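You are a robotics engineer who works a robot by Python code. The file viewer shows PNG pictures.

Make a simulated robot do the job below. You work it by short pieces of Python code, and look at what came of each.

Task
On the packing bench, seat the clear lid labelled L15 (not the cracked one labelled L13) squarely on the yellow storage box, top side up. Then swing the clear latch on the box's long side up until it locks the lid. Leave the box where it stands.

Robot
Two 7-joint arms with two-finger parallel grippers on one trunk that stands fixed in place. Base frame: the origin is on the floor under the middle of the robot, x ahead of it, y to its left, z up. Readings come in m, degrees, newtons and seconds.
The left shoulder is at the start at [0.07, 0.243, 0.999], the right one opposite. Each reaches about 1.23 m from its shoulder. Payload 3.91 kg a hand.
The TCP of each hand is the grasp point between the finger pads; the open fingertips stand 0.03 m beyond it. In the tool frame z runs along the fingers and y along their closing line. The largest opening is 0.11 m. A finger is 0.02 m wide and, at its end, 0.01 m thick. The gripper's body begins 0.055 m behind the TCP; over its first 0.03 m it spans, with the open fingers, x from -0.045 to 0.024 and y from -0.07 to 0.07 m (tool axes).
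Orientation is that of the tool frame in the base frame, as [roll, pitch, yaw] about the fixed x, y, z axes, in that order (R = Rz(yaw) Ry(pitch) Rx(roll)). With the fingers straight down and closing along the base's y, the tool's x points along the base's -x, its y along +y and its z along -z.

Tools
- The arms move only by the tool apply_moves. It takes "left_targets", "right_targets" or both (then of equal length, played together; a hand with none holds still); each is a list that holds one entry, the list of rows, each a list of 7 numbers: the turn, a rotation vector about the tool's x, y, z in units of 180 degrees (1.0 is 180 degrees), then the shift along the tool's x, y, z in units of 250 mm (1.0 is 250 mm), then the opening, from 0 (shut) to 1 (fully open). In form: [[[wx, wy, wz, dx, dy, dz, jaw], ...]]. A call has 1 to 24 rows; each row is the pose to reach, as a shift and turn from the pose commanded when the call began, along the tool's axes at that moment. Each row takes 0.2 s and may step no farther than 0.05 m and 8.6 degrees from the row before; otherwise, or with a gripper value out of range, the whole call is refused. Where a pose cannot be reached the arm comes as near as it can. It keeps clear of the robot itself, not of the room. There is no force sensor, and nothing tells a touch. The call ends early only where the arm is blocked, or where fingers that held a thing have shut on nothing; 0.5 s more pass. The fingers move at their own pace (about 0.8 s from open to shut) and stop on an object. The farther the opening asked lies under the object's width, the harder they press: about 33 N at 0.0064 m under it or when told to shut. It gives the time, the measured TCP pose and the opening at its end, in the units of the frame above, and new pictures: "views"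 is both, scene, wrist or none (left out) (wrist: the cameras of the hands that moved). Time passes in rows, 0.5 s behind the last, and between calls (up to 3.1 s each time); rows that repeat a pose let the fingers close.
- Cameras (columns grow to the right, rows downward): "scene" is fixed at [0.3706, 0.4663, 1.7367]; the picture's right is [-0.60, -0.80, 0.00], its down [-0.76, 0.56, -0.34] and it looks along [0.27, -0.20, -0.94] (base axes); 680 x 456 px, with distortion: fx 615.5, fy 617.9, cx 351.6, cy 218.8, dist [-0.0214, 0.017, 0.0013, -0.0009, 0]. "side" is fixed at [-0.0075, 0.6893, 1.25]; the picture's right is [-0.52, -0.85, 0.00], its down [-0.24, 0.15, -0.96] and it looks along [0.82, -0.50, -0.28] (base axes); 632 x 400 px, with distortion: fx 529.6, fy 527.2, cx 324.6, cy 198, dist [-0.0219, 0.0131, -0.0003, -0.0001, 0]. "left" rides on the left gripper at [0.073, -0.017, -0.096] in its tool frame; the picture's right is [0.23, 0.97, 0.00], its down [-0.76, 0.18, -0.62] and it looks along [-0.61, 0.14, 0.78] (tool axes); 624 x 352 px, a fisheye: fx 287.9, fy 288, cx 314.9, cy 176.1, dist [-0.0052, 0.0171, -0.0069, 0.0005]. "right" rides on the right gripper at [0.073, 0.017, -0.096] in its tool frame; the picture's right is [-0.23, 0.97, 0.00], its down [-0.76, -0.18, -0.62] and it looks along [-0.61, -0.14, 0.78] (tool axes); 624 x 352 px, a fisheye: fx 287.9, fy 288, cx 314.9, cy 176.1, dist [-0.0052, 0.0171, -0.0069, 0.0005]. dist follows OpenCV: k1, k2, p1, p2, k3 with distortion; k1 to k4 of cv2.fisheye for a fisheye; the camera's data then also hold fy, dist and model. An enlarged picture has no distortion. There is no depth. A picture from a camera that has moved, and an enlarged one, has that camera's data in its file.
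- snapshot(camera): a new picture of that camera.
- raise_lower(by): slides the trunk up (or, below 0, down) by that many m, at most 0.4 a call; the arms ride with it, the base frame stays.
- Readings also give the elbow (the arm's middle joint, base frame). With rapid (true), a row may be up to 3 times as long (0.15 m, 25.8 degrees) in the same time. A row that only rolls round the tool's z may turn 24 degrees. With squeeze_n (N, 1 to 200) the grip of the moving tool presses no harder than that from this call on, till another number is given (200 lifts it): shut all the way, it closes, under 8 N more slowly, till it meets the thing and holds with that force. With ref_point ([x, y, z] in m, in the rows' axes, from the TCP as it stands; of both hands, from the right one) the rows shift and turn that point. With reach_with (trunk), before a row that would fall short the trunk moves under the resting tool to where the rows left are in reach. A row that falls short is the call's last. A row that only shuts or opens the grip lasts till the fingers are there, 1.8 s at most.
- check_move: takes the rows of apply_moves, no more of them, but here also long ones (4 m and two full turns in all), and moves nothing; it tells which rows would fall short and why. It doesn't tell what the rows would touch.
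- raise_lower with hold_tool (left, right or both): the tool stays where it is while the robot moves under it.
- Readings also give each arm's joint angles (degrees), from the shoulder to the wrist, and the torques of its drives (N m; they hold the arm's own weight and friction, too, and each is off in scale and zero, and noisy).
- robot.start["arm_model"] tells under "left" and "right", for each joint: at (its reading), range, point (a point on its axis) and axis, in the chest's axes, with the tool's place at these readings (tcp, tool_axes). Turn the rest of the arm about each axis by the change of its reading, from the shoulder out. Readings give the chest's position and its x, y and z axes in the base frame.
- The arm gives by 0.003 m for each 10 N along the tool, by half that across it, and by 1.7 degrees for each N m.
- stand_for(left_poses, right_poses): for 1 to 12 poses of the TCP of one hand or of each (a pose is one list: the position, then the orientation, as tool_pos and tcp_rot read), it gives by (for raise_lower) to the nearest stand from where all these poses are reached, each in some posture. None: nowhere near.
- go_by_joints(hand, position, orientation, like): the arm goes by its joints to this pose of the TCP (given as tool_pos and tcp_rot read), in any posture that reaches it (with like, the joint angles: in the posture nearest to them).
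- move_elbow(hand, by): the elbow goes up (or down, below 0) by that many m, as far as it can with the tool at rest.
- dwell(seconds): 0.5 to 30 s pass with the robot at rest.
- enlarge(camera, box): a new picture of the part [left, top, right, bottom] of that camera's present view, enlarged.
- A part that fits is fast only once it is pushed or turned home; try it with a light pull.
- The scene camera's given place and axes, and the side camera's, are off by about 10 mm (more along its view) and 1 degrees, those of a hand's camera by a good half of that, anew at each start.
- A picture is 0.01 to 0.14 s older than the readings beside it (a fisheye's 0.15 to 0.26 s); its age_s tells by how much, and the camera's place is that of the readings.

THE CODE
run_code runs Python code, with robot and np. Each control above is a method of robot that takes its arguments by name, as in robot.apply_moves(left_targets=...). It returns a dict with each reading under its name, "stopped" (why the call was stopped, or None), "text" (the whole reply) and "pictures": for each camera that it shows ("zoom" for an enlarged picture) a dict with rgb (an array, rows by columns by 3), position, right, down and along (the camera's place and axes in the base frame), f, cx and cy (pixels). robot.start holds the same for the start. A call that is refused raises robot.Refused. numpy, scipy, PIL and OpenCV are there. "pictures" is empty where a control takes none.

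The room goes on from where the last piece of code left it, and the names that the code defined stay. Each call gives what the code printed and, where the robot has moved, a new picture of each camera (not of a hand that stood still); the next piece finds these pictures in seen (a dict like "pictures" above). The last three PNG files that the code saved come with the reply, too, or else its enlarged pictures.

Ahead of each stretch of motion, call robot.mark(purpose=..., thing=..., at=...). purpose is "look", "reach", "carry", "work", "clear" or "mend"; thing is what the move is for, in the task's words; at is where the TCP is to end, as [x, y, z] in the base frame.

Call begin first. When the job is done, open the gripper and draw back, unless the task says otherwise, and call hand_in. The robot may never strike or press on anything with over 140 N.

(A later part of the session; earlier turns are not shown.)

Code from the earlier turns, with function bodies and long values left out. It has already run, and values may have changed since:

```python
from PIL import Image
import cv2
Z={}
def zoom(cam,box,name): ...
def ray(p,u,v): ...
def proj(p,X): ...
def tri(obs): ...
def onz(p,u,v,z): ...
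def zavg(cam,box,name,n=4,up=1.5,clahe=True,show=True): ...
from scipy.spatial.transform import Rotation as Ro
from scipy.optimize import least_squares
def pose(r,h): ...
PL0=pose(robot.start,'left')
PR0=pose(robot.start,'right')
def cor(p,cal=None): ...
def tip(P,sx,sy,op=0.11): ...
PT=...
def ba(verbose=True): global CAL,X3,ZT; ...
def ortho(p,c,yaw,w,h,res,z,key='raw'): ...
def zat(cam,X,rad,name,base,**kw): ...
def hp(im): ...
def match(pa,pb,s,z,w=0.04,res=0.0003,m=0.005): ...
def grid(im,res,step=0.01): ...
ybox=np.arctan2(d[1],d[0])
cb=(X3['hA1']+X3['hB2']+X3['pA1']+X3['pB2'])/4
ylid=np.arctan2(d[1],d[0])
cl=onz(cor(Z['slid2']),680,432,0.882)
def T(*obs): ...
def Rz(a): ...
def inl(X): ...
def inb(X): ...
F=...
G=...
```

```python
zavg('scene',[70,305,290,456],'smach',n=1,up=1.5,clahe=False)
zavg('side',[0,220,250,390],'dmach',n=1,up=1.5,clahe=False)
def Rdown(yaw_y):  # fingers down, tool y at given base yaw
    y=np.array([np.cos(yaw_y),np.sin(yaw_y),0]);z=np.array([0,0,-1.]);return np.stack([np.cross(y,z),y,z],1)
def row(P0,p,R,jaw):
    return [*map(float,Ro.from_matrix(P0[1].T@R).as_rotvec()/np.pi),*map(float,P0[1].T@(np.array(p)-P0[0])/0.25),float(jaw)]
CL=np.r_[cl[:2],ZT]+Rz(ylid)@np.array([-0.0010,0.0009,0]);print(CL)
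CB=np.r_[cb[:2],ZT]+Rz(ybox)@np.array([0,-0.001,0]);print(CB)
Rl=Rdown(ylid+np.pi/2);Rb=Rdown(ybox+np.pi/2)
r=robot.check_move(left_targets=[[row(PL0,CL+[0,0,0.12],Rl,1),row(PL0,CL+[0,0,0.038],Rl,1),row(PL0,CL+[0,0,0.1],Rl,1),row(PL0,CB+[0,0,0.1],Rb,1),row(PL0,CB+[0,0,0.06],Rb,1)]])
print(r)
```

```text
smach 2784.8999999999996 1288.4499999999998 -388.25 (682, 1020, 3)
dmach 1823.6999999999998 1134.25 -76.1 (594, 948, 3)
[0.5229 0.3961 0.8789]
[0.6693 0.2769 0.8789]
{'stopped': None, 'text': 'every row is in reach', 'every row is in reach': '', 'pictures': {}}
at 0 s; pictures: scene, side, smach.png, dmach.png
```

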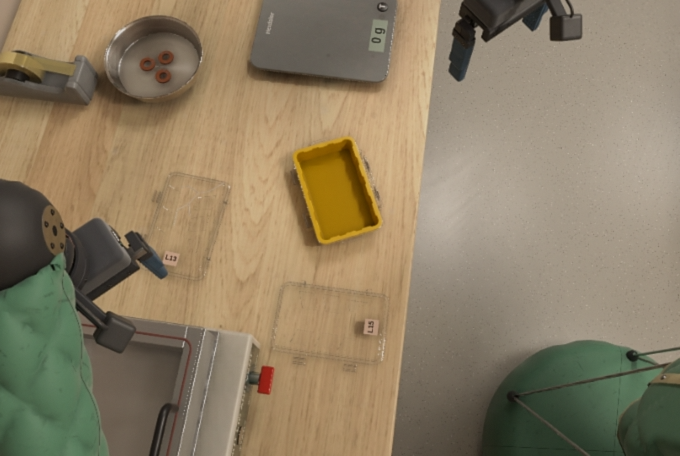

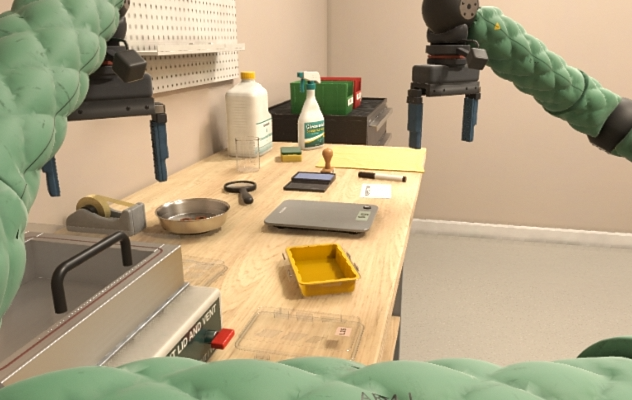

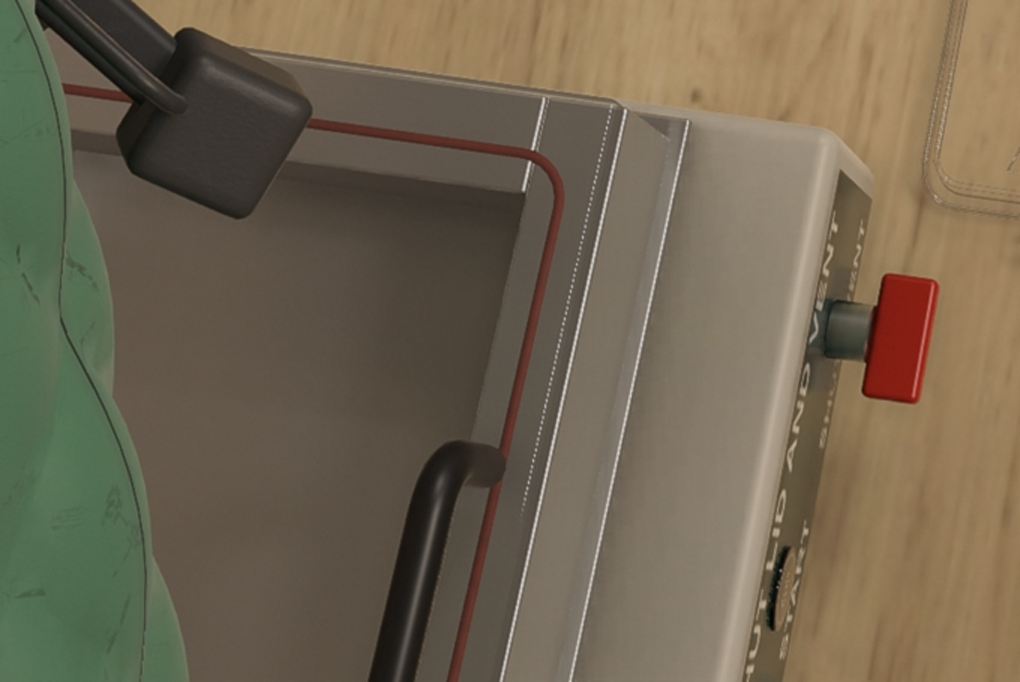

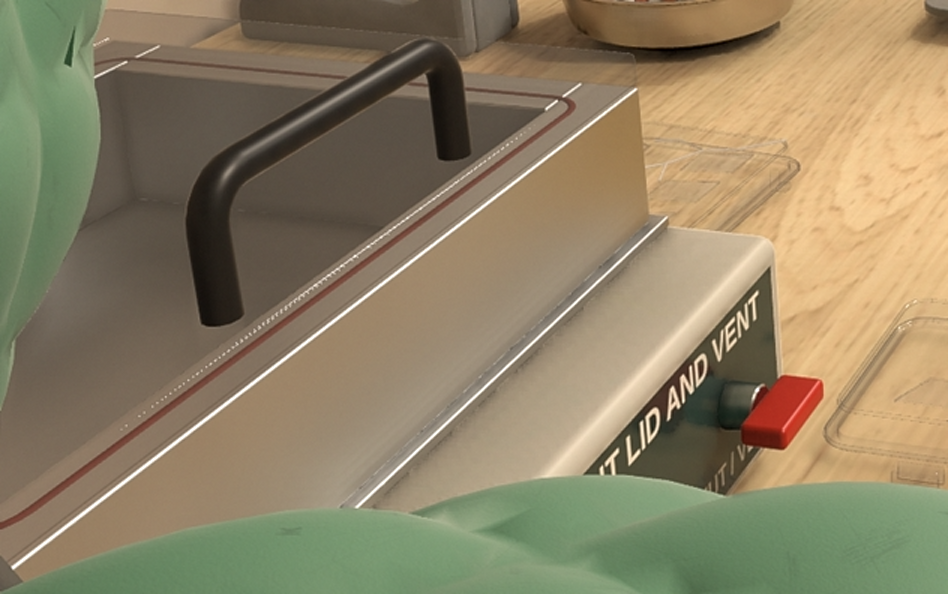

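```python
for k,o in {'front corner':[('smach',832,132),('dmach',770,240)],'chamber corner':[('smach',625,108),('dmach',637,88)],'lid corner':[('smach',614,100),('dmach',635,57)],'handle':[('smach',450,455),('dmach',430,45)],'knob':[('smach',935,280),('dmach',822,380)]}.items():
    X,e=T(*o);print(k,X,inl(X).round(0),e)
for uv in [(440,0),(393,456)]:
    X=onz(cor(Z['scene0']),*uv,ZT);print('edge',X,inb(X).round(0),inl(X).round(0))
for uv in [(388,82),(250,65)]:
    X=onz(cor(Z['scene0']),*uv,ZT+0.02);print('scale',X,inb(X).round(0))
AM=robot.start['arm_model']
def fk(h,q,st=None):
    st=st or robot.start
    m=AM[h];Rm=np.eye(3);t=np.zeros(3);pts=[]
    for i in range(7):
        p=np.array(m['point'][i]);a=np.array(m['axis'][i]);a=a/np.linalg.norm(a)
        pts.append(Rm@p+t)
        Ri=Ro.from_rotvec(a*np.radians(q[i]-m['at'][i])).as_matrix()
        t=t+Rm@(p-Ri@p);Rm=Rm@Ri
    C=np.array(st['chest axes']).T;c=np.array(st['chest position'])
    return C@(Rm@np.array(m['tcp'])+t)+c,C@Rm@np.array(m['tool_axes']).T,np.array([C@p+c for p in pts])
print(fk('left',robot.start['left_joint angles']))
def ik(h,p,R,q0,st=None):
    lo,hi=np.array(AM[h]['range']).T
    def f(q):
        a,b,_=fk(h,q,st);return np.r_[(a-p)*1000,Ro.from_matrix(b@R.T).as_rotvec()*300,(q-q0)*0.02]
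    s=least_squares(f,np.clip(q0,lo+.01,hi-.01),bounds=(lo,hi));return s.x,np.abs(s.fun[:6]).max()
def sim(h,P0,ways,q,st=None,n=8):
    q=np.array(q,float)
    for p,R in ways:
        w=Ro.from_matrix(P0[1].T@R).as_rotvec()
        for s in np.linspace(0,1,n+1)[1:]:
            q,e=ik(h,P0[0]+s*(p-P0[0]),P0[1]@Ro.from_rotvec(s*w).as_matrix(),q,st)
        pts=fk(h,q,st)[2];print(q.round(0),round(e,2),'elbow',pts[3],'wrist',pts[5]);P0=(p,R)
    return q
sim('left',PL0,[(CL+[0,0,0.12],Rl),(CL+[0,0,0.038],Rl),(CB+[0,0,0.1],Rb),(CB+[0,0,0.065],Rb)],robot.start['left_joint angles'])
```

```text
front corner [0.5581 0.4895 0.9608] [90. 42. 82.] [0.3, 0.3]
chamber corner [0.5813 0.5256 1.0184] [132.  51. 139.] [0.0, 0.0]
lid corner [0.5813 0.5256 1.0298] [132.  51. 151.] [0.2, 0.2]
handle [0.5262 0.5977 1.0657] [144. 141. 187.] [2.5, 2.5]
knob [0.514  0.4904 0.9274] [60. 74. 49.] [0.0, 0.0]
edge [ 0.8476 -0.0708  0.8789] [ 286. -267.    0.] [-102. -559.    0.]
edge [0.338  0.433  0.8789] [-365.   33.    0.] [-105.  158.    0.]
scale [0.7661 0.1059 0.8989] [ 149. -129.   20.]
scale [0.9207 0.2592 0.8989] [242.  68.  20.]
(array([0.6357, 0.5811, 1.1235]), array([[-1.    ,  0.    ,  0.0083],
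       [-0.    ,  1.    ,  0.0031],
       [-0.0083,  0.0031, -1.    ]]), array([[0.07  , 0.1563, 0.9992],
       [0.0701, 0.2429, 0.9991],
       [0.1066, 0.3995, 1.0204],
       [0.2231, 0.7553, 1.0875],
       [0.3638, 0.7223, 1.165 ],
       [0.6342, 0.5805, 1.3135],
       [0.6346, 0.5807, 1.2585]]))
[ 117.   78.  -95.  129.  108. -103.   98.] 0.0 elbow [0.2058 0.7634 1.066 ] wrist [0.5229 0.3961 1.189 ]
[112.  80. -99. 132. 101. -97.  98.] 0.0 elbow [0.1946 0.7686 1.0433] wrist [0.5229 0.3961 1.107 ]
[110.  57. -95. 115. 105. -96.  38.] 0.0 elbow [0.3759 0.6776 1.1058] wrist [0.6693 0.2769 1.169 ]
[108.  58. -96. 116. 102. -94.  38.] 0.0 elbow [0.376  0.6805 1.0926] wrist [0.6693 0.2769 1.134 ]
at 0 s; pictures: none, as the robot has not moved
```

```python
st=dict(robot.start);st['chest position']=np.array(st['chest position'])+[0,0,0.16]
sim('left',PL0,[PL0,(CL+[0,0,0.12],Rl),(CL+[0,0,0.038],Rl),(CB+[0,0,0.1],Rb),(CB+[0,0,0.065],Rb)],robot.start['left_joint angles'],st)
BX,BY,BZ=Rz(ybox).T
def Rlatch(alpha,sgn):
    a=np.radians(alpha);z=np.cos(a)*BY-np.sin(a)*BZ;y=sgn*(np.sin(a)*BY+np.cos(a)*BZ)
    return np.stack([np.cross(y,z),y,z],1)
for sg in (1,-1):
    R=Rlatch(45,sg);p=CB-0.065*BY+0.008*BZ-0.03*R[:,2]
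    print(sg,p,Ro.from_matrix(R).as_euler('xyz',degrees=True))
    sim('right',PR0,[PR0,(p-0.08*R[:,2],R),(p,R)],robot.start['right_joint angles'],st)
```

```text
[ 111.   80.  -98.  106.   97. -102.   26.] 0.0 elbow [0.1922 0.7694 1.201 ] wrist [0.646  0.5851 1.3046]
[ 106.   81. -103.  134.   94.  -90.   98.] 0.0 elbow [0.1909 0.7707 1.1845] wrist [0.5229 0.3961 1.189 ]
[ 100.   80. -107.  133.   86.  -83.   98.] 0.0 elbow [0.196  0.77   1.1693] wrist [0.5229 0.3961 1.107 ]
[ 101.   58. -103.  118.   94.  -85.   39.] 0.0 elbow [0.3809 0.6836 1.214 ] wrist [0.6693 0.2769 1.169 ]
[  99.   58. -104.  118.   91.  -82.   39.] 0.0 elbow [0.384  0.6828 1.2011] wrist [0.6693 0.2769 1.134 ]
1 [0.64   0.1958 0.9081] [135.       0.     160.1288]
[ 88.  23. -71. 110. -86. 108. -93.] 0.0 elbow [ 0.5816 -0.421   1.149 ] wrist [0.6399 0.052  1.3018]
[  62.   27.  -67.  122. -120.   67.  -73.] 0.0 elbow [ 0.5164 -0.4532  0.9355] wrist [0.5751 0.0162 1.099 ]
[  59.   21.  -71.  115. -126.   64.  -74.] 0.0 elbow [ 0.5204 -0.4065  0.9061] wrist [0.5944 0.0694 1.0425]
-1 [0.64   0.1958 0.9081] [-135.        0.      -19.8712]
[ 88.  23. -71. 110. -86. 108. -93.] 0.0 elbow [ 0.5816 -0.421   1.149 ] wrist [0.6399 0.052  1.3018]
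[ 125.   13. -135.  122. -158.   12. -172.] 0.0 elbow [ 0.5192 -0.3396  1.4465] wrist [0.5751 0.0163 1.0991]
[ 118.    8. -134.  115. -159.   14. -172.] 0.0 elbow [ 0.5582 -0.2887  1.3902] wrist [0.5944 0.0695 1.0425]
at 0 s; pictures: none, as the robot has not moved
```

```python
from scipy.spatial.transform import Slerp
from math import comb
def show(r):
    global last
    last=r
    for k in ['stopped','time','left_tool_pos','left_tcp_rot','left_opening','left_elbow','left_joint angles','left_joint torques','right_tool_pos','right_tcp_rot','right_opening','right_elbow','right_joint angles','right_joint torques','chest position']:
        if k in r: print(k,r[k])
def bez(P,t):
    n=len(P)-1;return sum(comb(n,i)*t**i*(1-t)**(n-i)*np.array(P[i]) for i in range(n+1))
def ease(t): return t*t*(3-2*t)
def rint(R0,R1,s): return R0@Ro.from_rotvec(s*Ro.from_matrix(R0.T@R1).as_rotvec()).as_matrix()
def curve(P0,ctrl,R1,n,j0,j1=None,rs=(0,1),js=(0,1)):
    j1=j0 if j1 is None else j1
    ts=np.linspace(0,1,400);pts=np.array([bez([P0[0],*ctrl],t) for t in ts]);L=np.r_[0,np.cumsum(np.linalg.norm(np.diff(pts,axis=0),axis=1))]
    out=[]
    for i in range(1,n+1):
        u=i/n;s=ease(u);p=np.array([np.interp(s*L[-1],L,pts[:,k]) for k in range(3)])
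        out.append((p,rint(P0[1],R1,ease(np.clip((u-rs[0])/(rs[1]-rs[0]),0,1))),j0+(j1-j0)*np.clip((u-js[0])/(js[1]-js[0]),0,1)))
    return out
CMD={}
def play(left=None,right=None,**kw):
    a={}
    for h,w in (('left',left),('right',right)):
        if w: a[h+'_targets']=[[row(CMD[h],*x) for x in w]]
    r=robot.apply_moves(**a,**kw)
    for h,w in (('left',left),('right',right)):
        if w:
            CMD[h]=(np.array(w[-1][0]),w[-1][1])
            P=pose(r,h);print(h,'err mm',((P[0]-CMD[h][0])*1000).round(1),'deg',np.degrees(Ro.from_matrix(P[1]@CMD[h][1].T).as_rotvec()).round(2))
    if r['stopped']: print(r['text'])
    show(r);return r
hov=CL+Rz(ylid)@np.array([0,-0.002,0])+[0,0,0.085]
robot.mark(purpose='reach',thing='clear lid L15',at=list(map(float,hov)))
r=robot.raise_lower(by=0.16,hold_tool='both');show(r)
CMD['left']=pose(r,'left');CMD['right']=pose(r,'right')
w=curve(CMD['left'],[np.r_[(hov+Rz(ylid)@np.array([0.02,0,0]))[:2],1.12],np.r_[hov[:2],1.09],hov],Rl,14,1,rs=(0,0.85))
for p,R,j in w: print(inl(p).round(0))
if r['left_elbow'][2]>1.17 and not r['stopped']:
    r=play(left=w)
```

```text
stopped None
time 2.9
left_tool_pos [0.6452, 0.5847, 1.115]
left_tcp_rot [-179.9, -0.1, -180.0]
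left_opening 0.1101
left_elbow [0.1845, 0.7684, 1.1979]
left_joint angles [110.8, 80.8, -95.9, 107.4, 97.3, -102.7, 27.3]
left_joint torques [25.85, -13.99, 16.25, -3.99, 0.3, 0.29, -0.24]
right_tool_pos [0.6397, 0.0544, 1.1106]
right_tcp_rot [-180.0, -0.1, 180.0]
right_opening 0.1101
right_elbow [0.5801, -0.423, 1.1466]
right_joint angles [87.8, 23.2, -70.4, 111.5, -85.3, 108.1, -91.3]
right_joint torques [49.37, -0.41, 22.87, -1.03, 0.21, 0.21, 0.03]
chest position [0.0098, 0.0048, 1.1559]
[214.  46. 236.]
[201.  43. 236.]
[181.  38. 237.]
[156.  32. 236.]
[126.  25. 235.]
[ 93.  18. 231.]
[ 60.  10. 223.]
[ 30.   4. 206.]
[ 11.   1. 180.]
[  3.  -1. 150.]
[ -0.  -1. 124.]
[ -1.  -1. 103.]
[-1. -1. 90.]
[-1. -1. 85.]
left err mm [ 0.2 -0.2  2.2] deg [ 0.07  0.07 -0.17]
stopped None
time 6.8
left_tool_pos [0.5245, 0.3944, 0.9661]
left_tcp_rot [179.9, 0.0, -135.1]
left_opening 0.1101
left_elbow [0.1893, 0.7712, 1.1768]
left_joint angles [102.2, 80.9, -102.7, 134.9, 90.4, -88.2, 98.7]
left_joint torques [21.24, -6.55, 13.72, -1.62, 0.34, 0.42, -0.28]
right_tool_pos [0.6388, 0.0521, 1.1108]
right_tcp_rot [-180.0, -0.1, 180.0]
right_opening 0.1101
right_elbow [0.5802, -0.4233, 1.1517]
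right_joint angles [87.6, 23.2, -70.6, 111.5, -85.6, 107.9, -91.4]
right_joint torques [48.88, 0.02, 21.35, 0.41, 0.15, 0.23, -0.03]
chest position [0.01, 0.005, 1.1589]
at 7 s; pictures: scene, left, side
```

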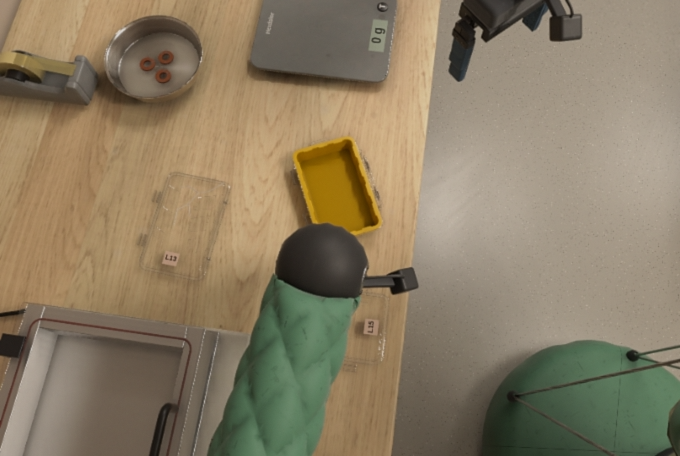

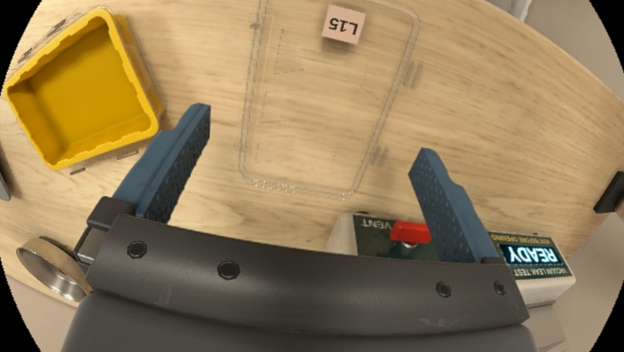

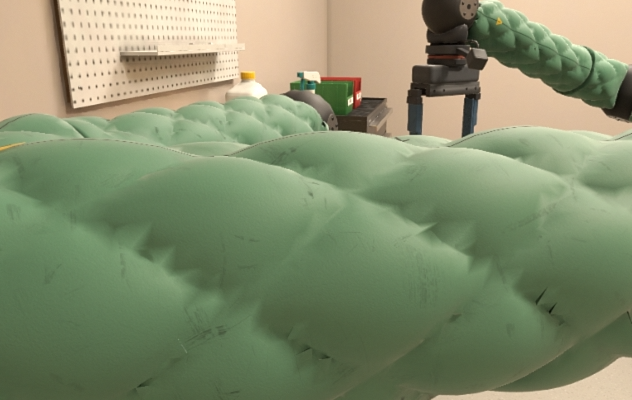

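```python
Z['left1']=dict(seen['left'],cam='left')
zavg('left',[225,0,435,210],'l1lid',n=4,up=2)
zavg('left',[230,10,310,160],'l1edge',n=4,up=2)
zavg('left',[0,0,175,185],'l1box',n=4,up=2,show=False)
zavg('left',[350,40,430,180],'l1hinge',n=4,up=2)
```

```text
l1lid 1408.6 524.5 1066.3 (1248, 1248, 3)
l1edge 2021.2 989.5 1360.9 (1248, 1248, 3)
l1box 567.8 1217.7 1217.7 (1248, 1248, 3)
l1hinge 2236.6 -27.3 1216.1 (1248, 1248, 3)
at 7 s; pictures: l1lid.png, l1edge.png, l1hinge.png
```

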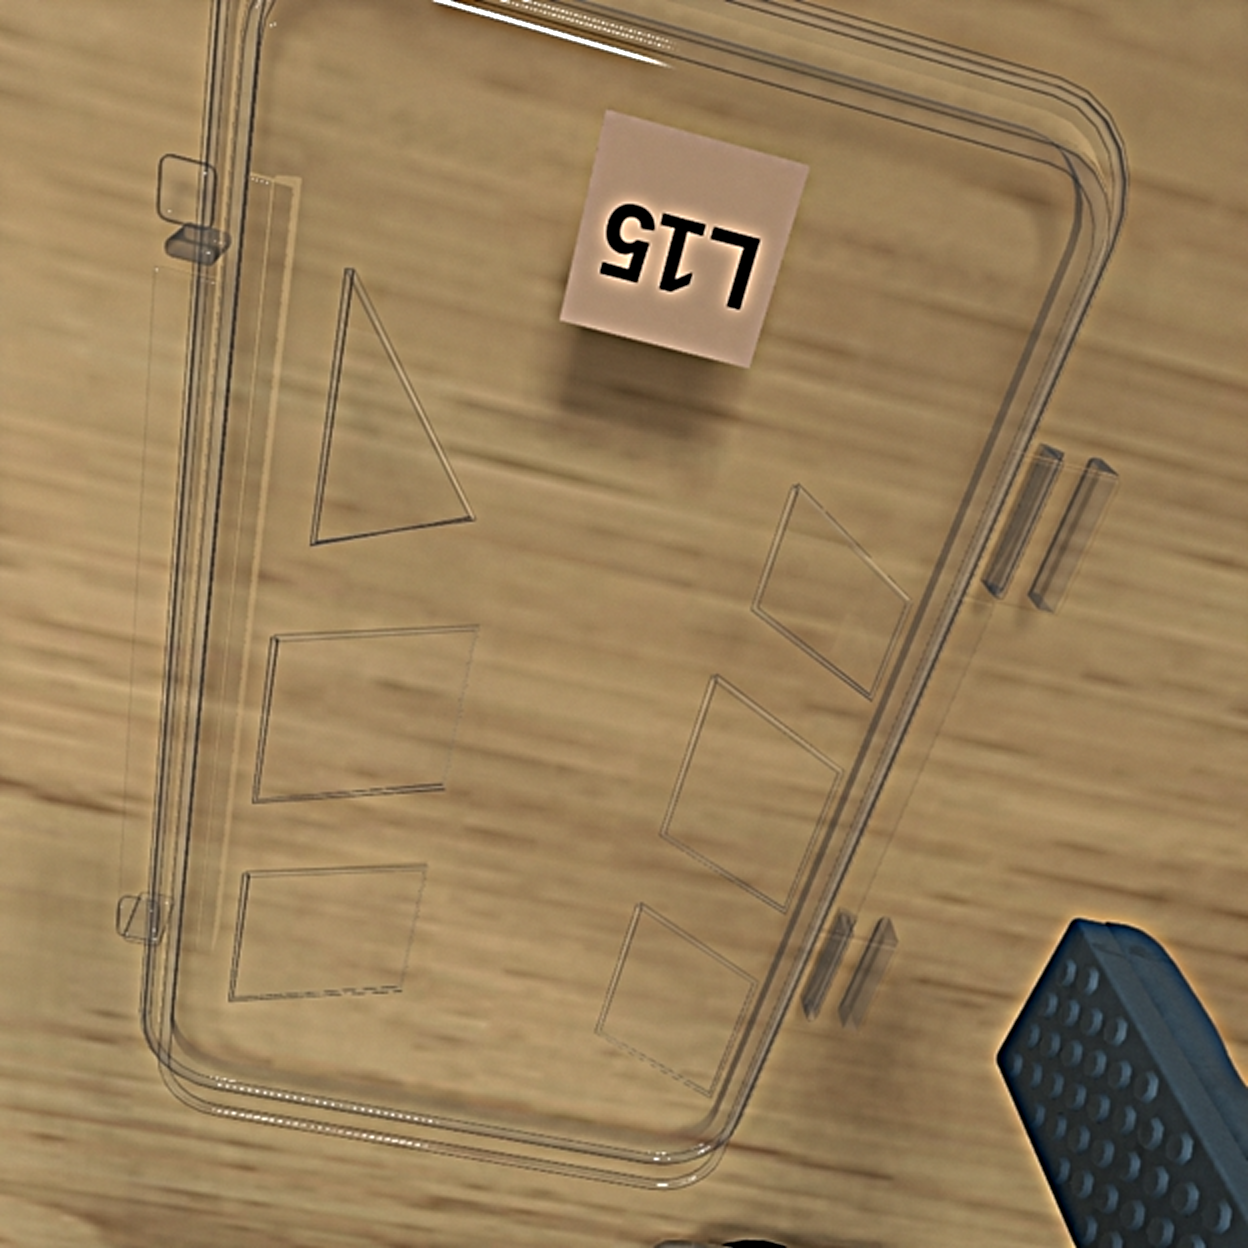

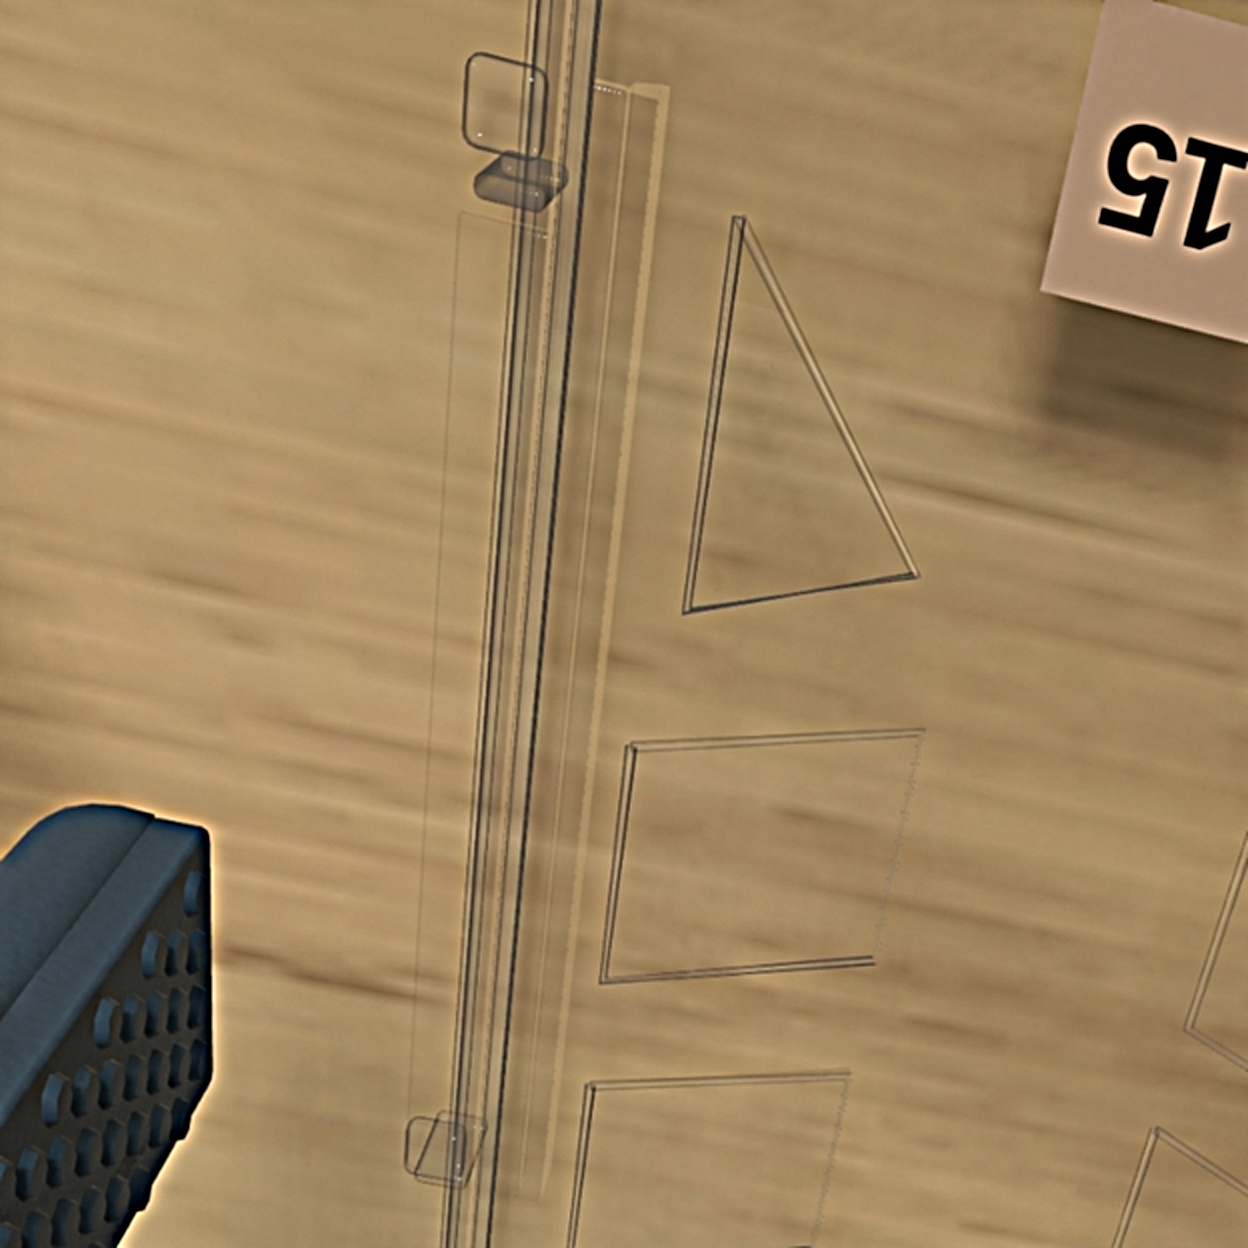

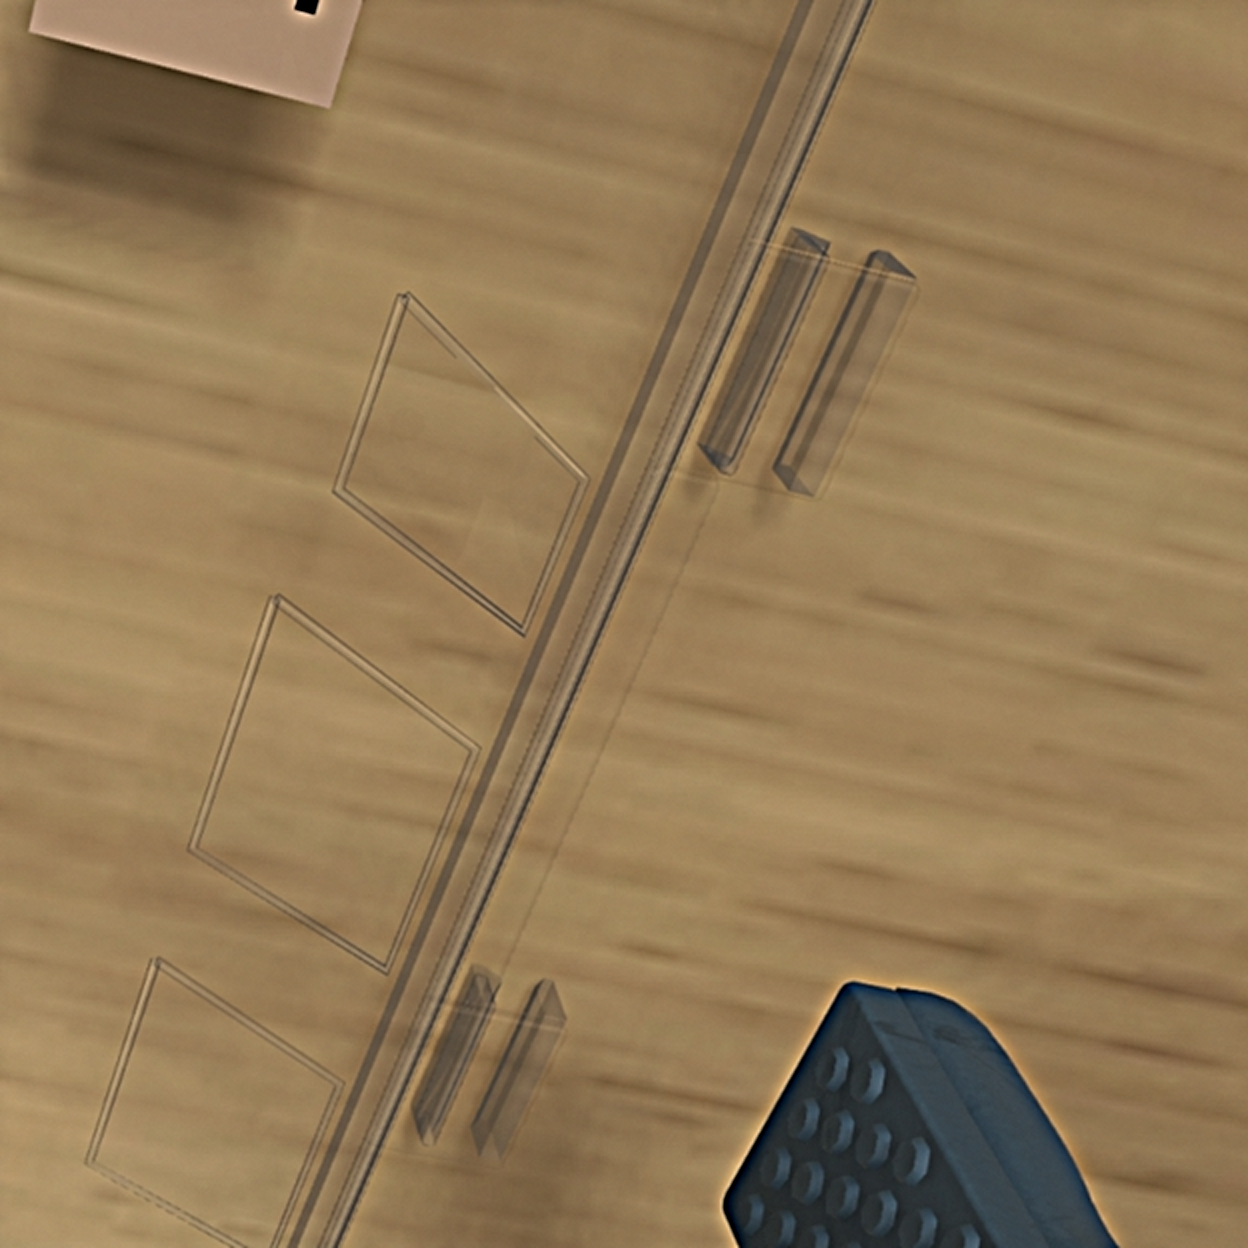

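```python
PT['lab1'].append(('l1lid',560,319));PT['lab2'].append(('l1lid',607,110));PT['lab3'].append(('l1lid',809,166));PT['lab4'].append(('l1lid',749,368))
N={'c1a':(230,1000),'c1b':(403,991),'c1c':(245,873),'c2a':(254,802),'c2b':(445,789),'c2d':(479,627),'c4a':(711,1096),'c4b':(641,904),'c4c':(597,1031),'c5a':(785,911),'c5b':(716,676),'c6a':(872,699),'c6b':(797,485)}
for k,uv in N.items():
    PT[k]=[('slid2',*F[k][0]),('dlid2',*F[k][1]),('l1lid',*uv)]
    print(k,proj(cor(Z['l1lid']),T(*PT[k][:2])[0])[0]-uv)
for k in ['tri1','tri2','tri3']:PT.pop(k)
ba(False)
for k in X3:
    if k[0] in 'cl': print(k,inl(X3[k]).round(1))
def plane_line(n,a,b):
    q=cor(Z[n]);o,d1=ray(q,*a);_,d2=ray(q,*b);nn=np.cross(d1,d2);return nn/np.linalg.norm(nn),o
def line2(A,B,fr,xs=(-30,30)):
    (n1,o1),(n2,o2)=plane_line(*A),plane_line(*B)
    yaw,c=(ylid,cl) if fr=='l' else (ybox,cb)
    ex=Rz(yaw)[:,0]
    for x in xs:
        X=np.linalg.solve(np.array([n1,n2,ex]),[n1@o1,n2@o2,ex@c+x/1000]);print((inl if fr=='l' else inb)(X).round(1))
print('ridge');line2(('l1edge',(459,213),(410,1110)),('slid2',(482,90),(975,154)),'l')
print('ledge');line2(('l1hinge',(716,484),(500,970)),('slid2',(484,736),(790,775)),'l')
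for z in (6,9,13):
    print(z,[inl(onz(cor(Z[n]),u,v,ZT+z/1000)).round(1) for n,u,v in [('l1edge',459,213),('l1edge',410,1110),('l1hinge',716,484),('l1hinge',500,970)]])
im,_=ortho(Z['l1lid'],cl,ylid,0.2,0.15,0.0002,ZT+0.006,'rgb');Image.fromarray(grid(im,0.0002)).save('olid.png')
im,_=ortho(Z['slid2'],cl,ylid,0.2,0.15,0.0002,ZT+0.006,'rgb');Image.fromarray(grid(im,0.0002)).save('olid2.png')
Image.fromarray(Z['l1box']['rgb']).save('l1box.png')
print(inl(pose(last,'left')[0]))
```

```text
c1a [-6.828  -6.5649]
c1b [-8.241  -9.8633]
c1c [-9.007  -7.0061]
c2a [-6.9238 -9.2065]
c2b [ -7.3295 -11.9977]
c2d [ -7.4648 -12.2355]
c4a [-4.1131 -6.936 ]
c4b [-5.2315 -7.3111]
c4c [-4.1149 -4.132 ]
c5a [-5.0788 -9.7391]
c5b [ -3.8462 -11.4803]
c6a [ -4.6529 -13.764 ]
c6b [ -8.0732 -14.3208]
scene [-7.439  -6.5374 16.9742] [0.1704 0.1855 0.5289]
side [-3.0899 -3.8468  0.5535] [-0.3336  0.4704  0.2085]
left [-1.083  -3.1469  0.105 ] [-0.2428  0.0635  0.3316]
right [ 2.0696 -1.6607 -6.5695] [ 0.2265 -0.2231  0.2413]
ZT 0.8797126229319336 cost 25.131484113560692
lab1 [-47.1  -7.9  19.2]
lab2 [-65.3  -7.8  19.5]
lab3 [-65.3  12.1  19. ]
lab4 [-47.   12.2  19. ]
c1a [ 47.  -33.1  19.1]
c1b [39.2 -9.8 20.3]
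c1c [ 26.1 -33.2  18.9]
c2a [ 15.1 -33.   19.2]
c2b [ 7.2 -9.8 20.5]
c2d [-13.8  -9.8  20.2]
c4a [48.2 37.9 20.5]
c4b [19.1 19.  19.5]
c4c [41.2 18.7 19.4]
c5a [15.3 37.9 20.3]
c5b [-14.   19.1  19.7]
c6a [-15.6  38.1  20.3]
c6b [-36.8  21.   19.6]
ridge
[-30.  -50.3  11. ]
[ 30.  -51.1   6.3]
ledge
[-30.   53.4   6.2]
[30.  53.9  4.5]
6 [array([-39.9, -51.2,   6. ]), array([ 41.1, -51.2,   6. ]), array([-25. ,  53.5,   6. ]), array([21.4, 53.3,  6. ])]
9 [array([-40.5, -50.6,   9. ]), array([ 39. , -50.7,   9. ]), array([-25.9,  52.2,   9. ]), array([19.7, 52. ,  9. ])]
13 [array([-41.3, -49.9,  13. ]), array([ 36.3, -49.9,  13. ]), array([-27.1,  50.5,  13. ]), array([17.5, 50.4, 13. ])]
[-1.0583 -1.3791 86.3874]
at 7 s; pictures: olid.png, olid2.png, l1box.png
```

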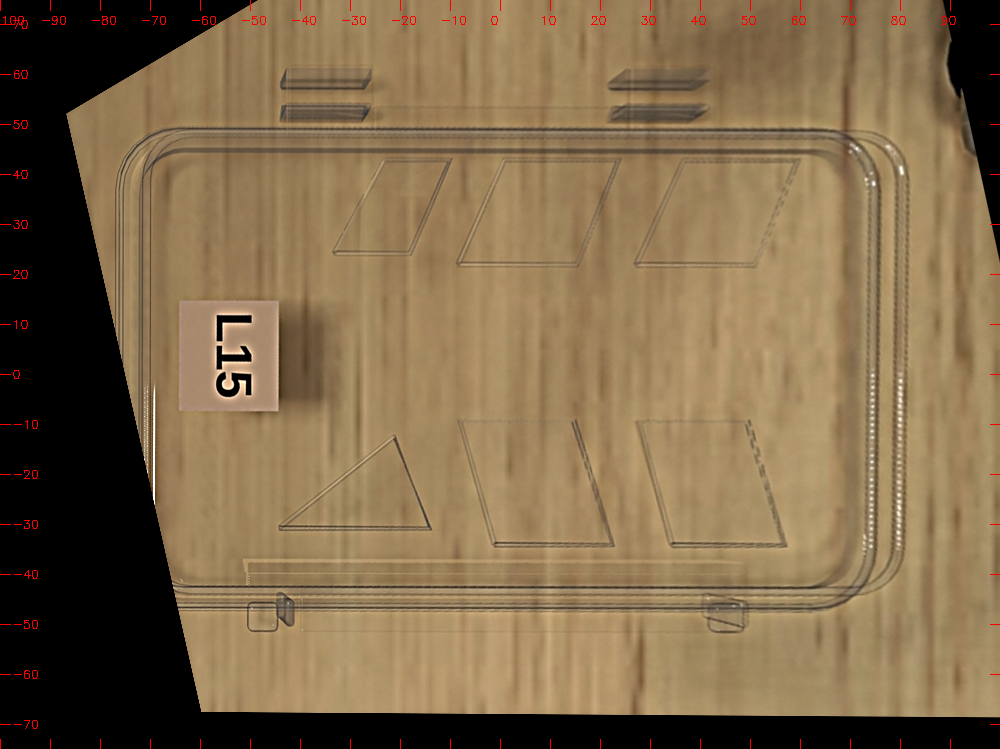

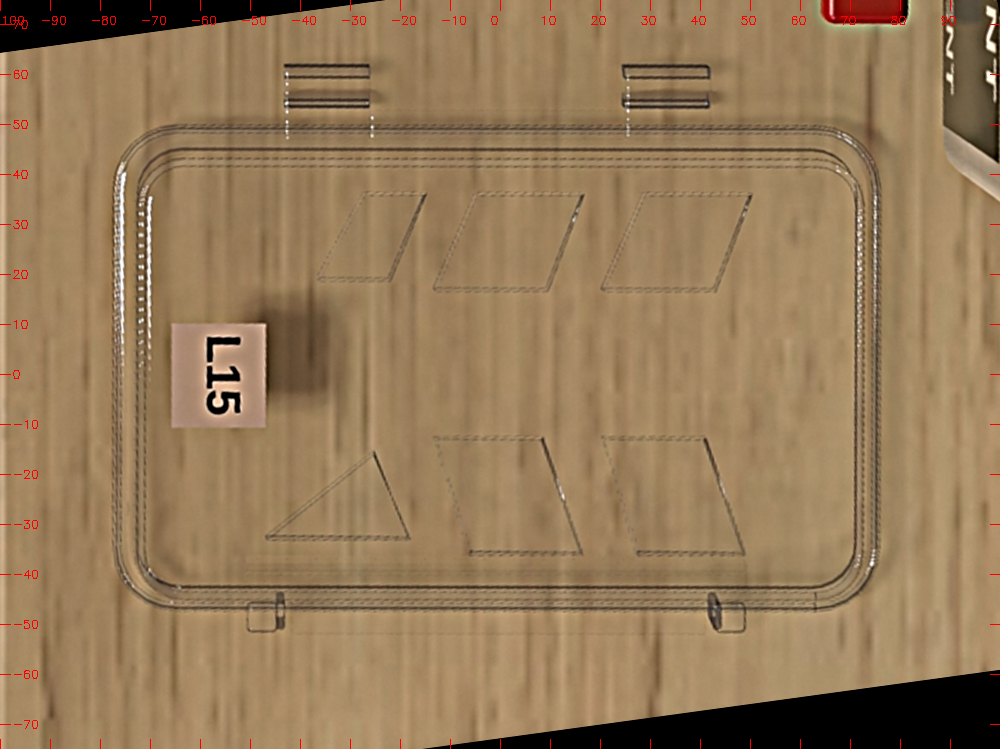

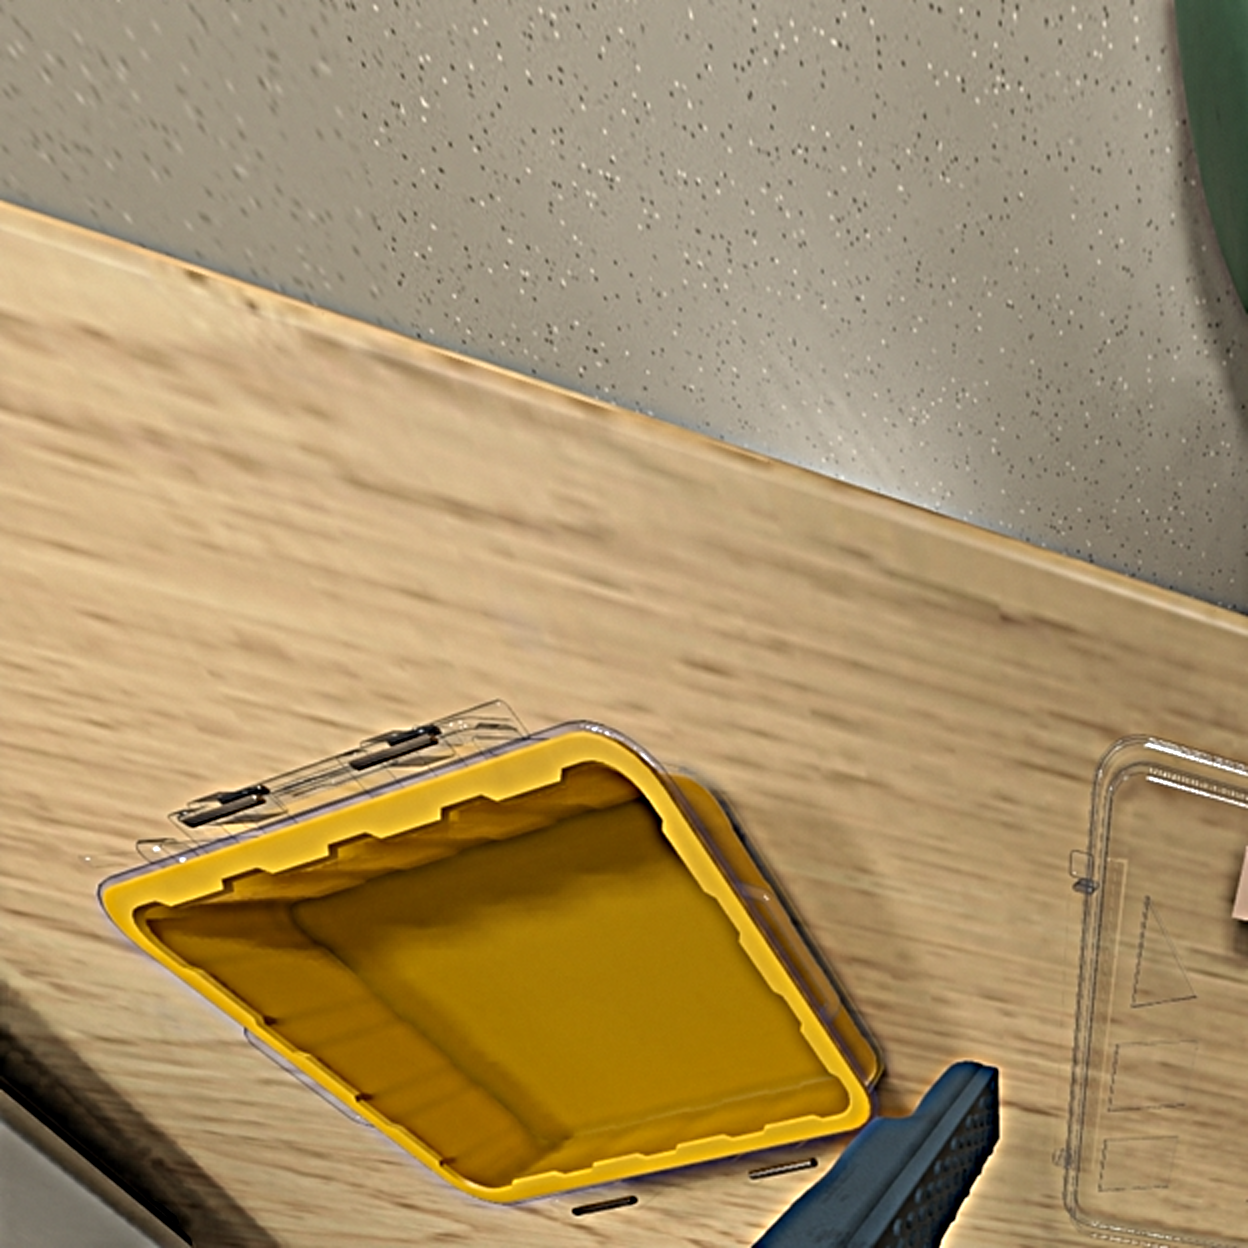

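```python
CL=np.r_[cl[:2],ZT]+Rz(ylid)@np.array([-0.0007,0.0014,0])
LIDPT={k:Rz(ylid).T@(X3[k]-CL) for k in X3 if k[0] in 'cl'}
print(Z['l1lid']['position'],Z['left1']['position'])
CMD['left']=pose(last,'left')
g=CL+[0,0,0.0415]
robot.mark(purpose='reach',thing='clear lid L15',at=list(map(float,g)))
r=play(left=curve(CMD['left'],[g+[0,0,0.025],g],Rl,6,1,0.93))
zavg('left',[175,60,450,260],'l2lid',n=3,up=2)
```

```text
[0.4849 0.331  1.0612] [0.4849 0.331  1.0612]
left err mm [-1.7 -0.   1.9] deg [-0.56 -0.43  0.33]
stopped None
time 8.4
left_tool_pos [0.5211, 0.3966, 0.9231]
left_tcp_rot [-179.3, -0.1, -134.6]
left_opening 0.102
left_elbow [0.1873, 0.7743, 1.1668]
left_joint angles [98.0, 81.4, -104.2, 134.9, 85.9, -83.9, 99.0]
left_joint torques [18.05, -3.61, 11.22, -1.1, 0.04, 0.67, -0.25]
right_tool_pos [0.6386, 0.0521, 1.1109]
right_tcp_rot [-180.0, -0.1, 180.0]
right_opening 0.1101
right_elbow [0.5787, -0.4242, 1.151]
right_joint angles [87.5, 23.2, -70.6, 111.4, -85.6, 107.9, -91.5]
right_joint torques [48.33, -0.21, 22.13, 0.11, 0.03, 0.13, -0.09]
chest position [0.0093, 0.0044, 1.1586]
l2lid 1132.2 637.1 703.3 (1248, 1248, 3)
at 8 s; pictures: scene, left, side, l2lid.png
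```

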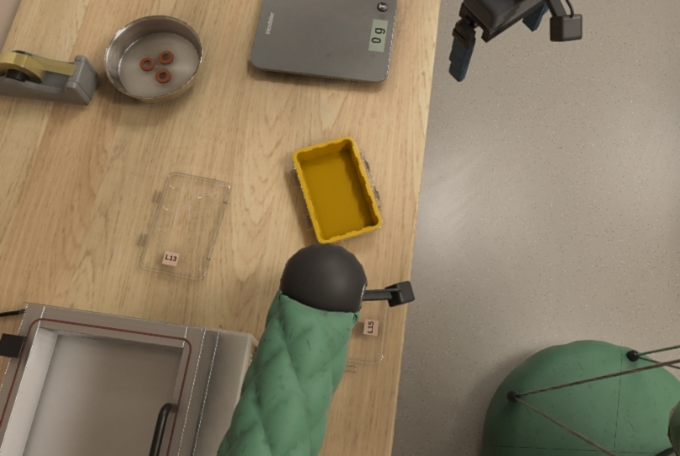

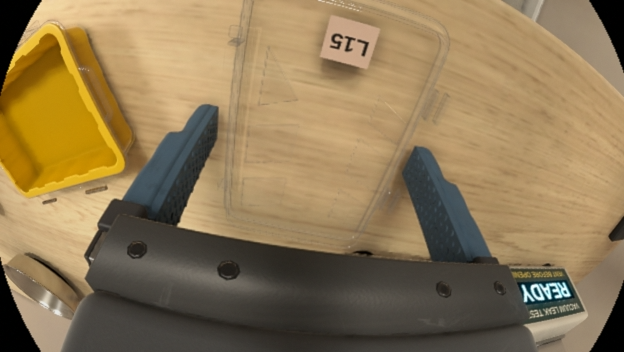

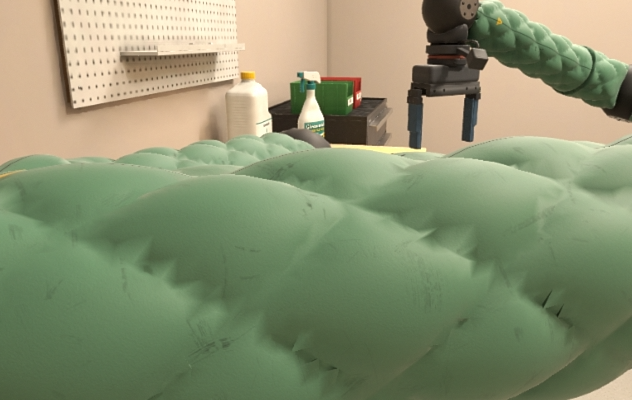

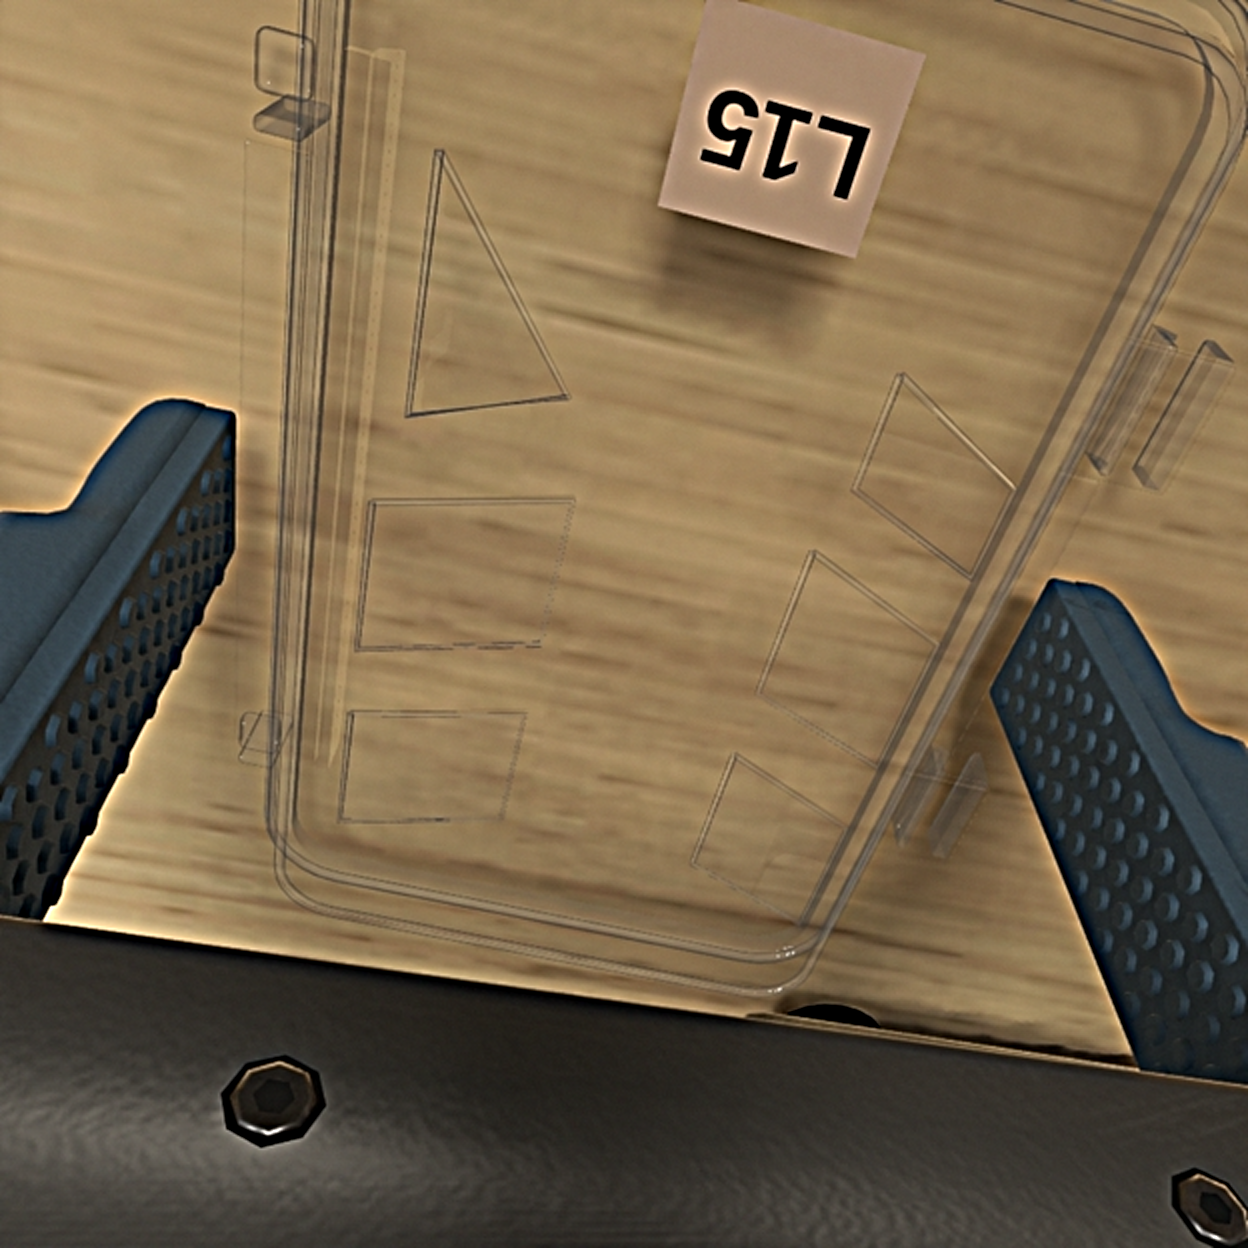

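```python
zavg('left',[195,15,265,200],'l2edge',n=6,up=2)
zavg('left',[200,25,260,85],'l2edge2',n=6,up=2)
def pnp(n,obs,model,T0):
    q=cor(Z[n]);P=np.array([model[k] for k in obs]);uv=np.array(list(obs.values()),float)
    def f(x): return (proj(q,(Ro.from_rotvec(x[3:]).as_matrix()@T0[1]@P.T).T+T0[0]+x[:3])-uv).ravel()
    s=least_squares(f,np.zeros(6),x_scale=0.001,loss='soft_l1')
    print('pnp rms',np.sqrt((s.fun**2).mean()).round(2),'d',(T0[1].T@s.x[:3]*1000).round(2),np.degrees(T0[1].T@s.x[3:]).round(2))
    return T0[0]+s.x[:3],Ro.from_rotvec(s.x[3:]).as_matrix()@T0[1]
TL=pnp('l2lid',{'lab1':(659,206),'lab3':(925,54),'lab4':(856,258),'c1a':(339,821),'c1b':(503,818),'c1c':(349,712),'c2a':(356,650),'c2b':(542,644),'c2d':(576,497),'c4b':(736,753),'c4c':(692,862),'c5b':(814,550),'c6b':(902,373),'c6a':(972,579)},LIDPT,(CL,Rz(ylid)))
P=pose(last,'left')
for sy in (-1,1): print(TL[1].T@(tip(P,0,sy,0.102)-TL[0])*1000)
# ridge end seen in the side picture
for uv in [(935,288),(935,305)]:
    o,d=ray(cor(Z['dlid3']),*uv);n=Rz(ylid)[:,1];X=o+d*((n@CL-0.0521)-n@o)/(n@d);print(Rz(ylid).T@(X-CL)*1000)
im=Z['dlid3']['raw'][220:400,700:1060].astype(np.float32);im=cv2.resize(im,None,fx=3,fy=3,interpolation=cv2.INTER_CUBIC);im=128+6*(im-cv2.GaussianBlur(im,(0,0),10));Image.fromarray(np.clip(im.mean(2),0,255).astype(np.uint8)).save('ridge.png')
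```

```text
l2edge 1643.2 1179.1 1102.9 (1248, 1248, 3)
l2edge2 4385.2 2089.7 2701.9 (1248, 1248, 3)
pnp rms 1.05 d [-0.4   1.73  0.19] [1.81 0.51 0.  ]
[ -0.6919 -51.4429  15.4545]
[-1.2459 50.4574 10.9804]
[-39.912  -52.1     10.7321]
[-39.9279 -52.1      8.4682]
at 8 s; pictures: l2edge.png, l2edge2.png, ridge.png
```

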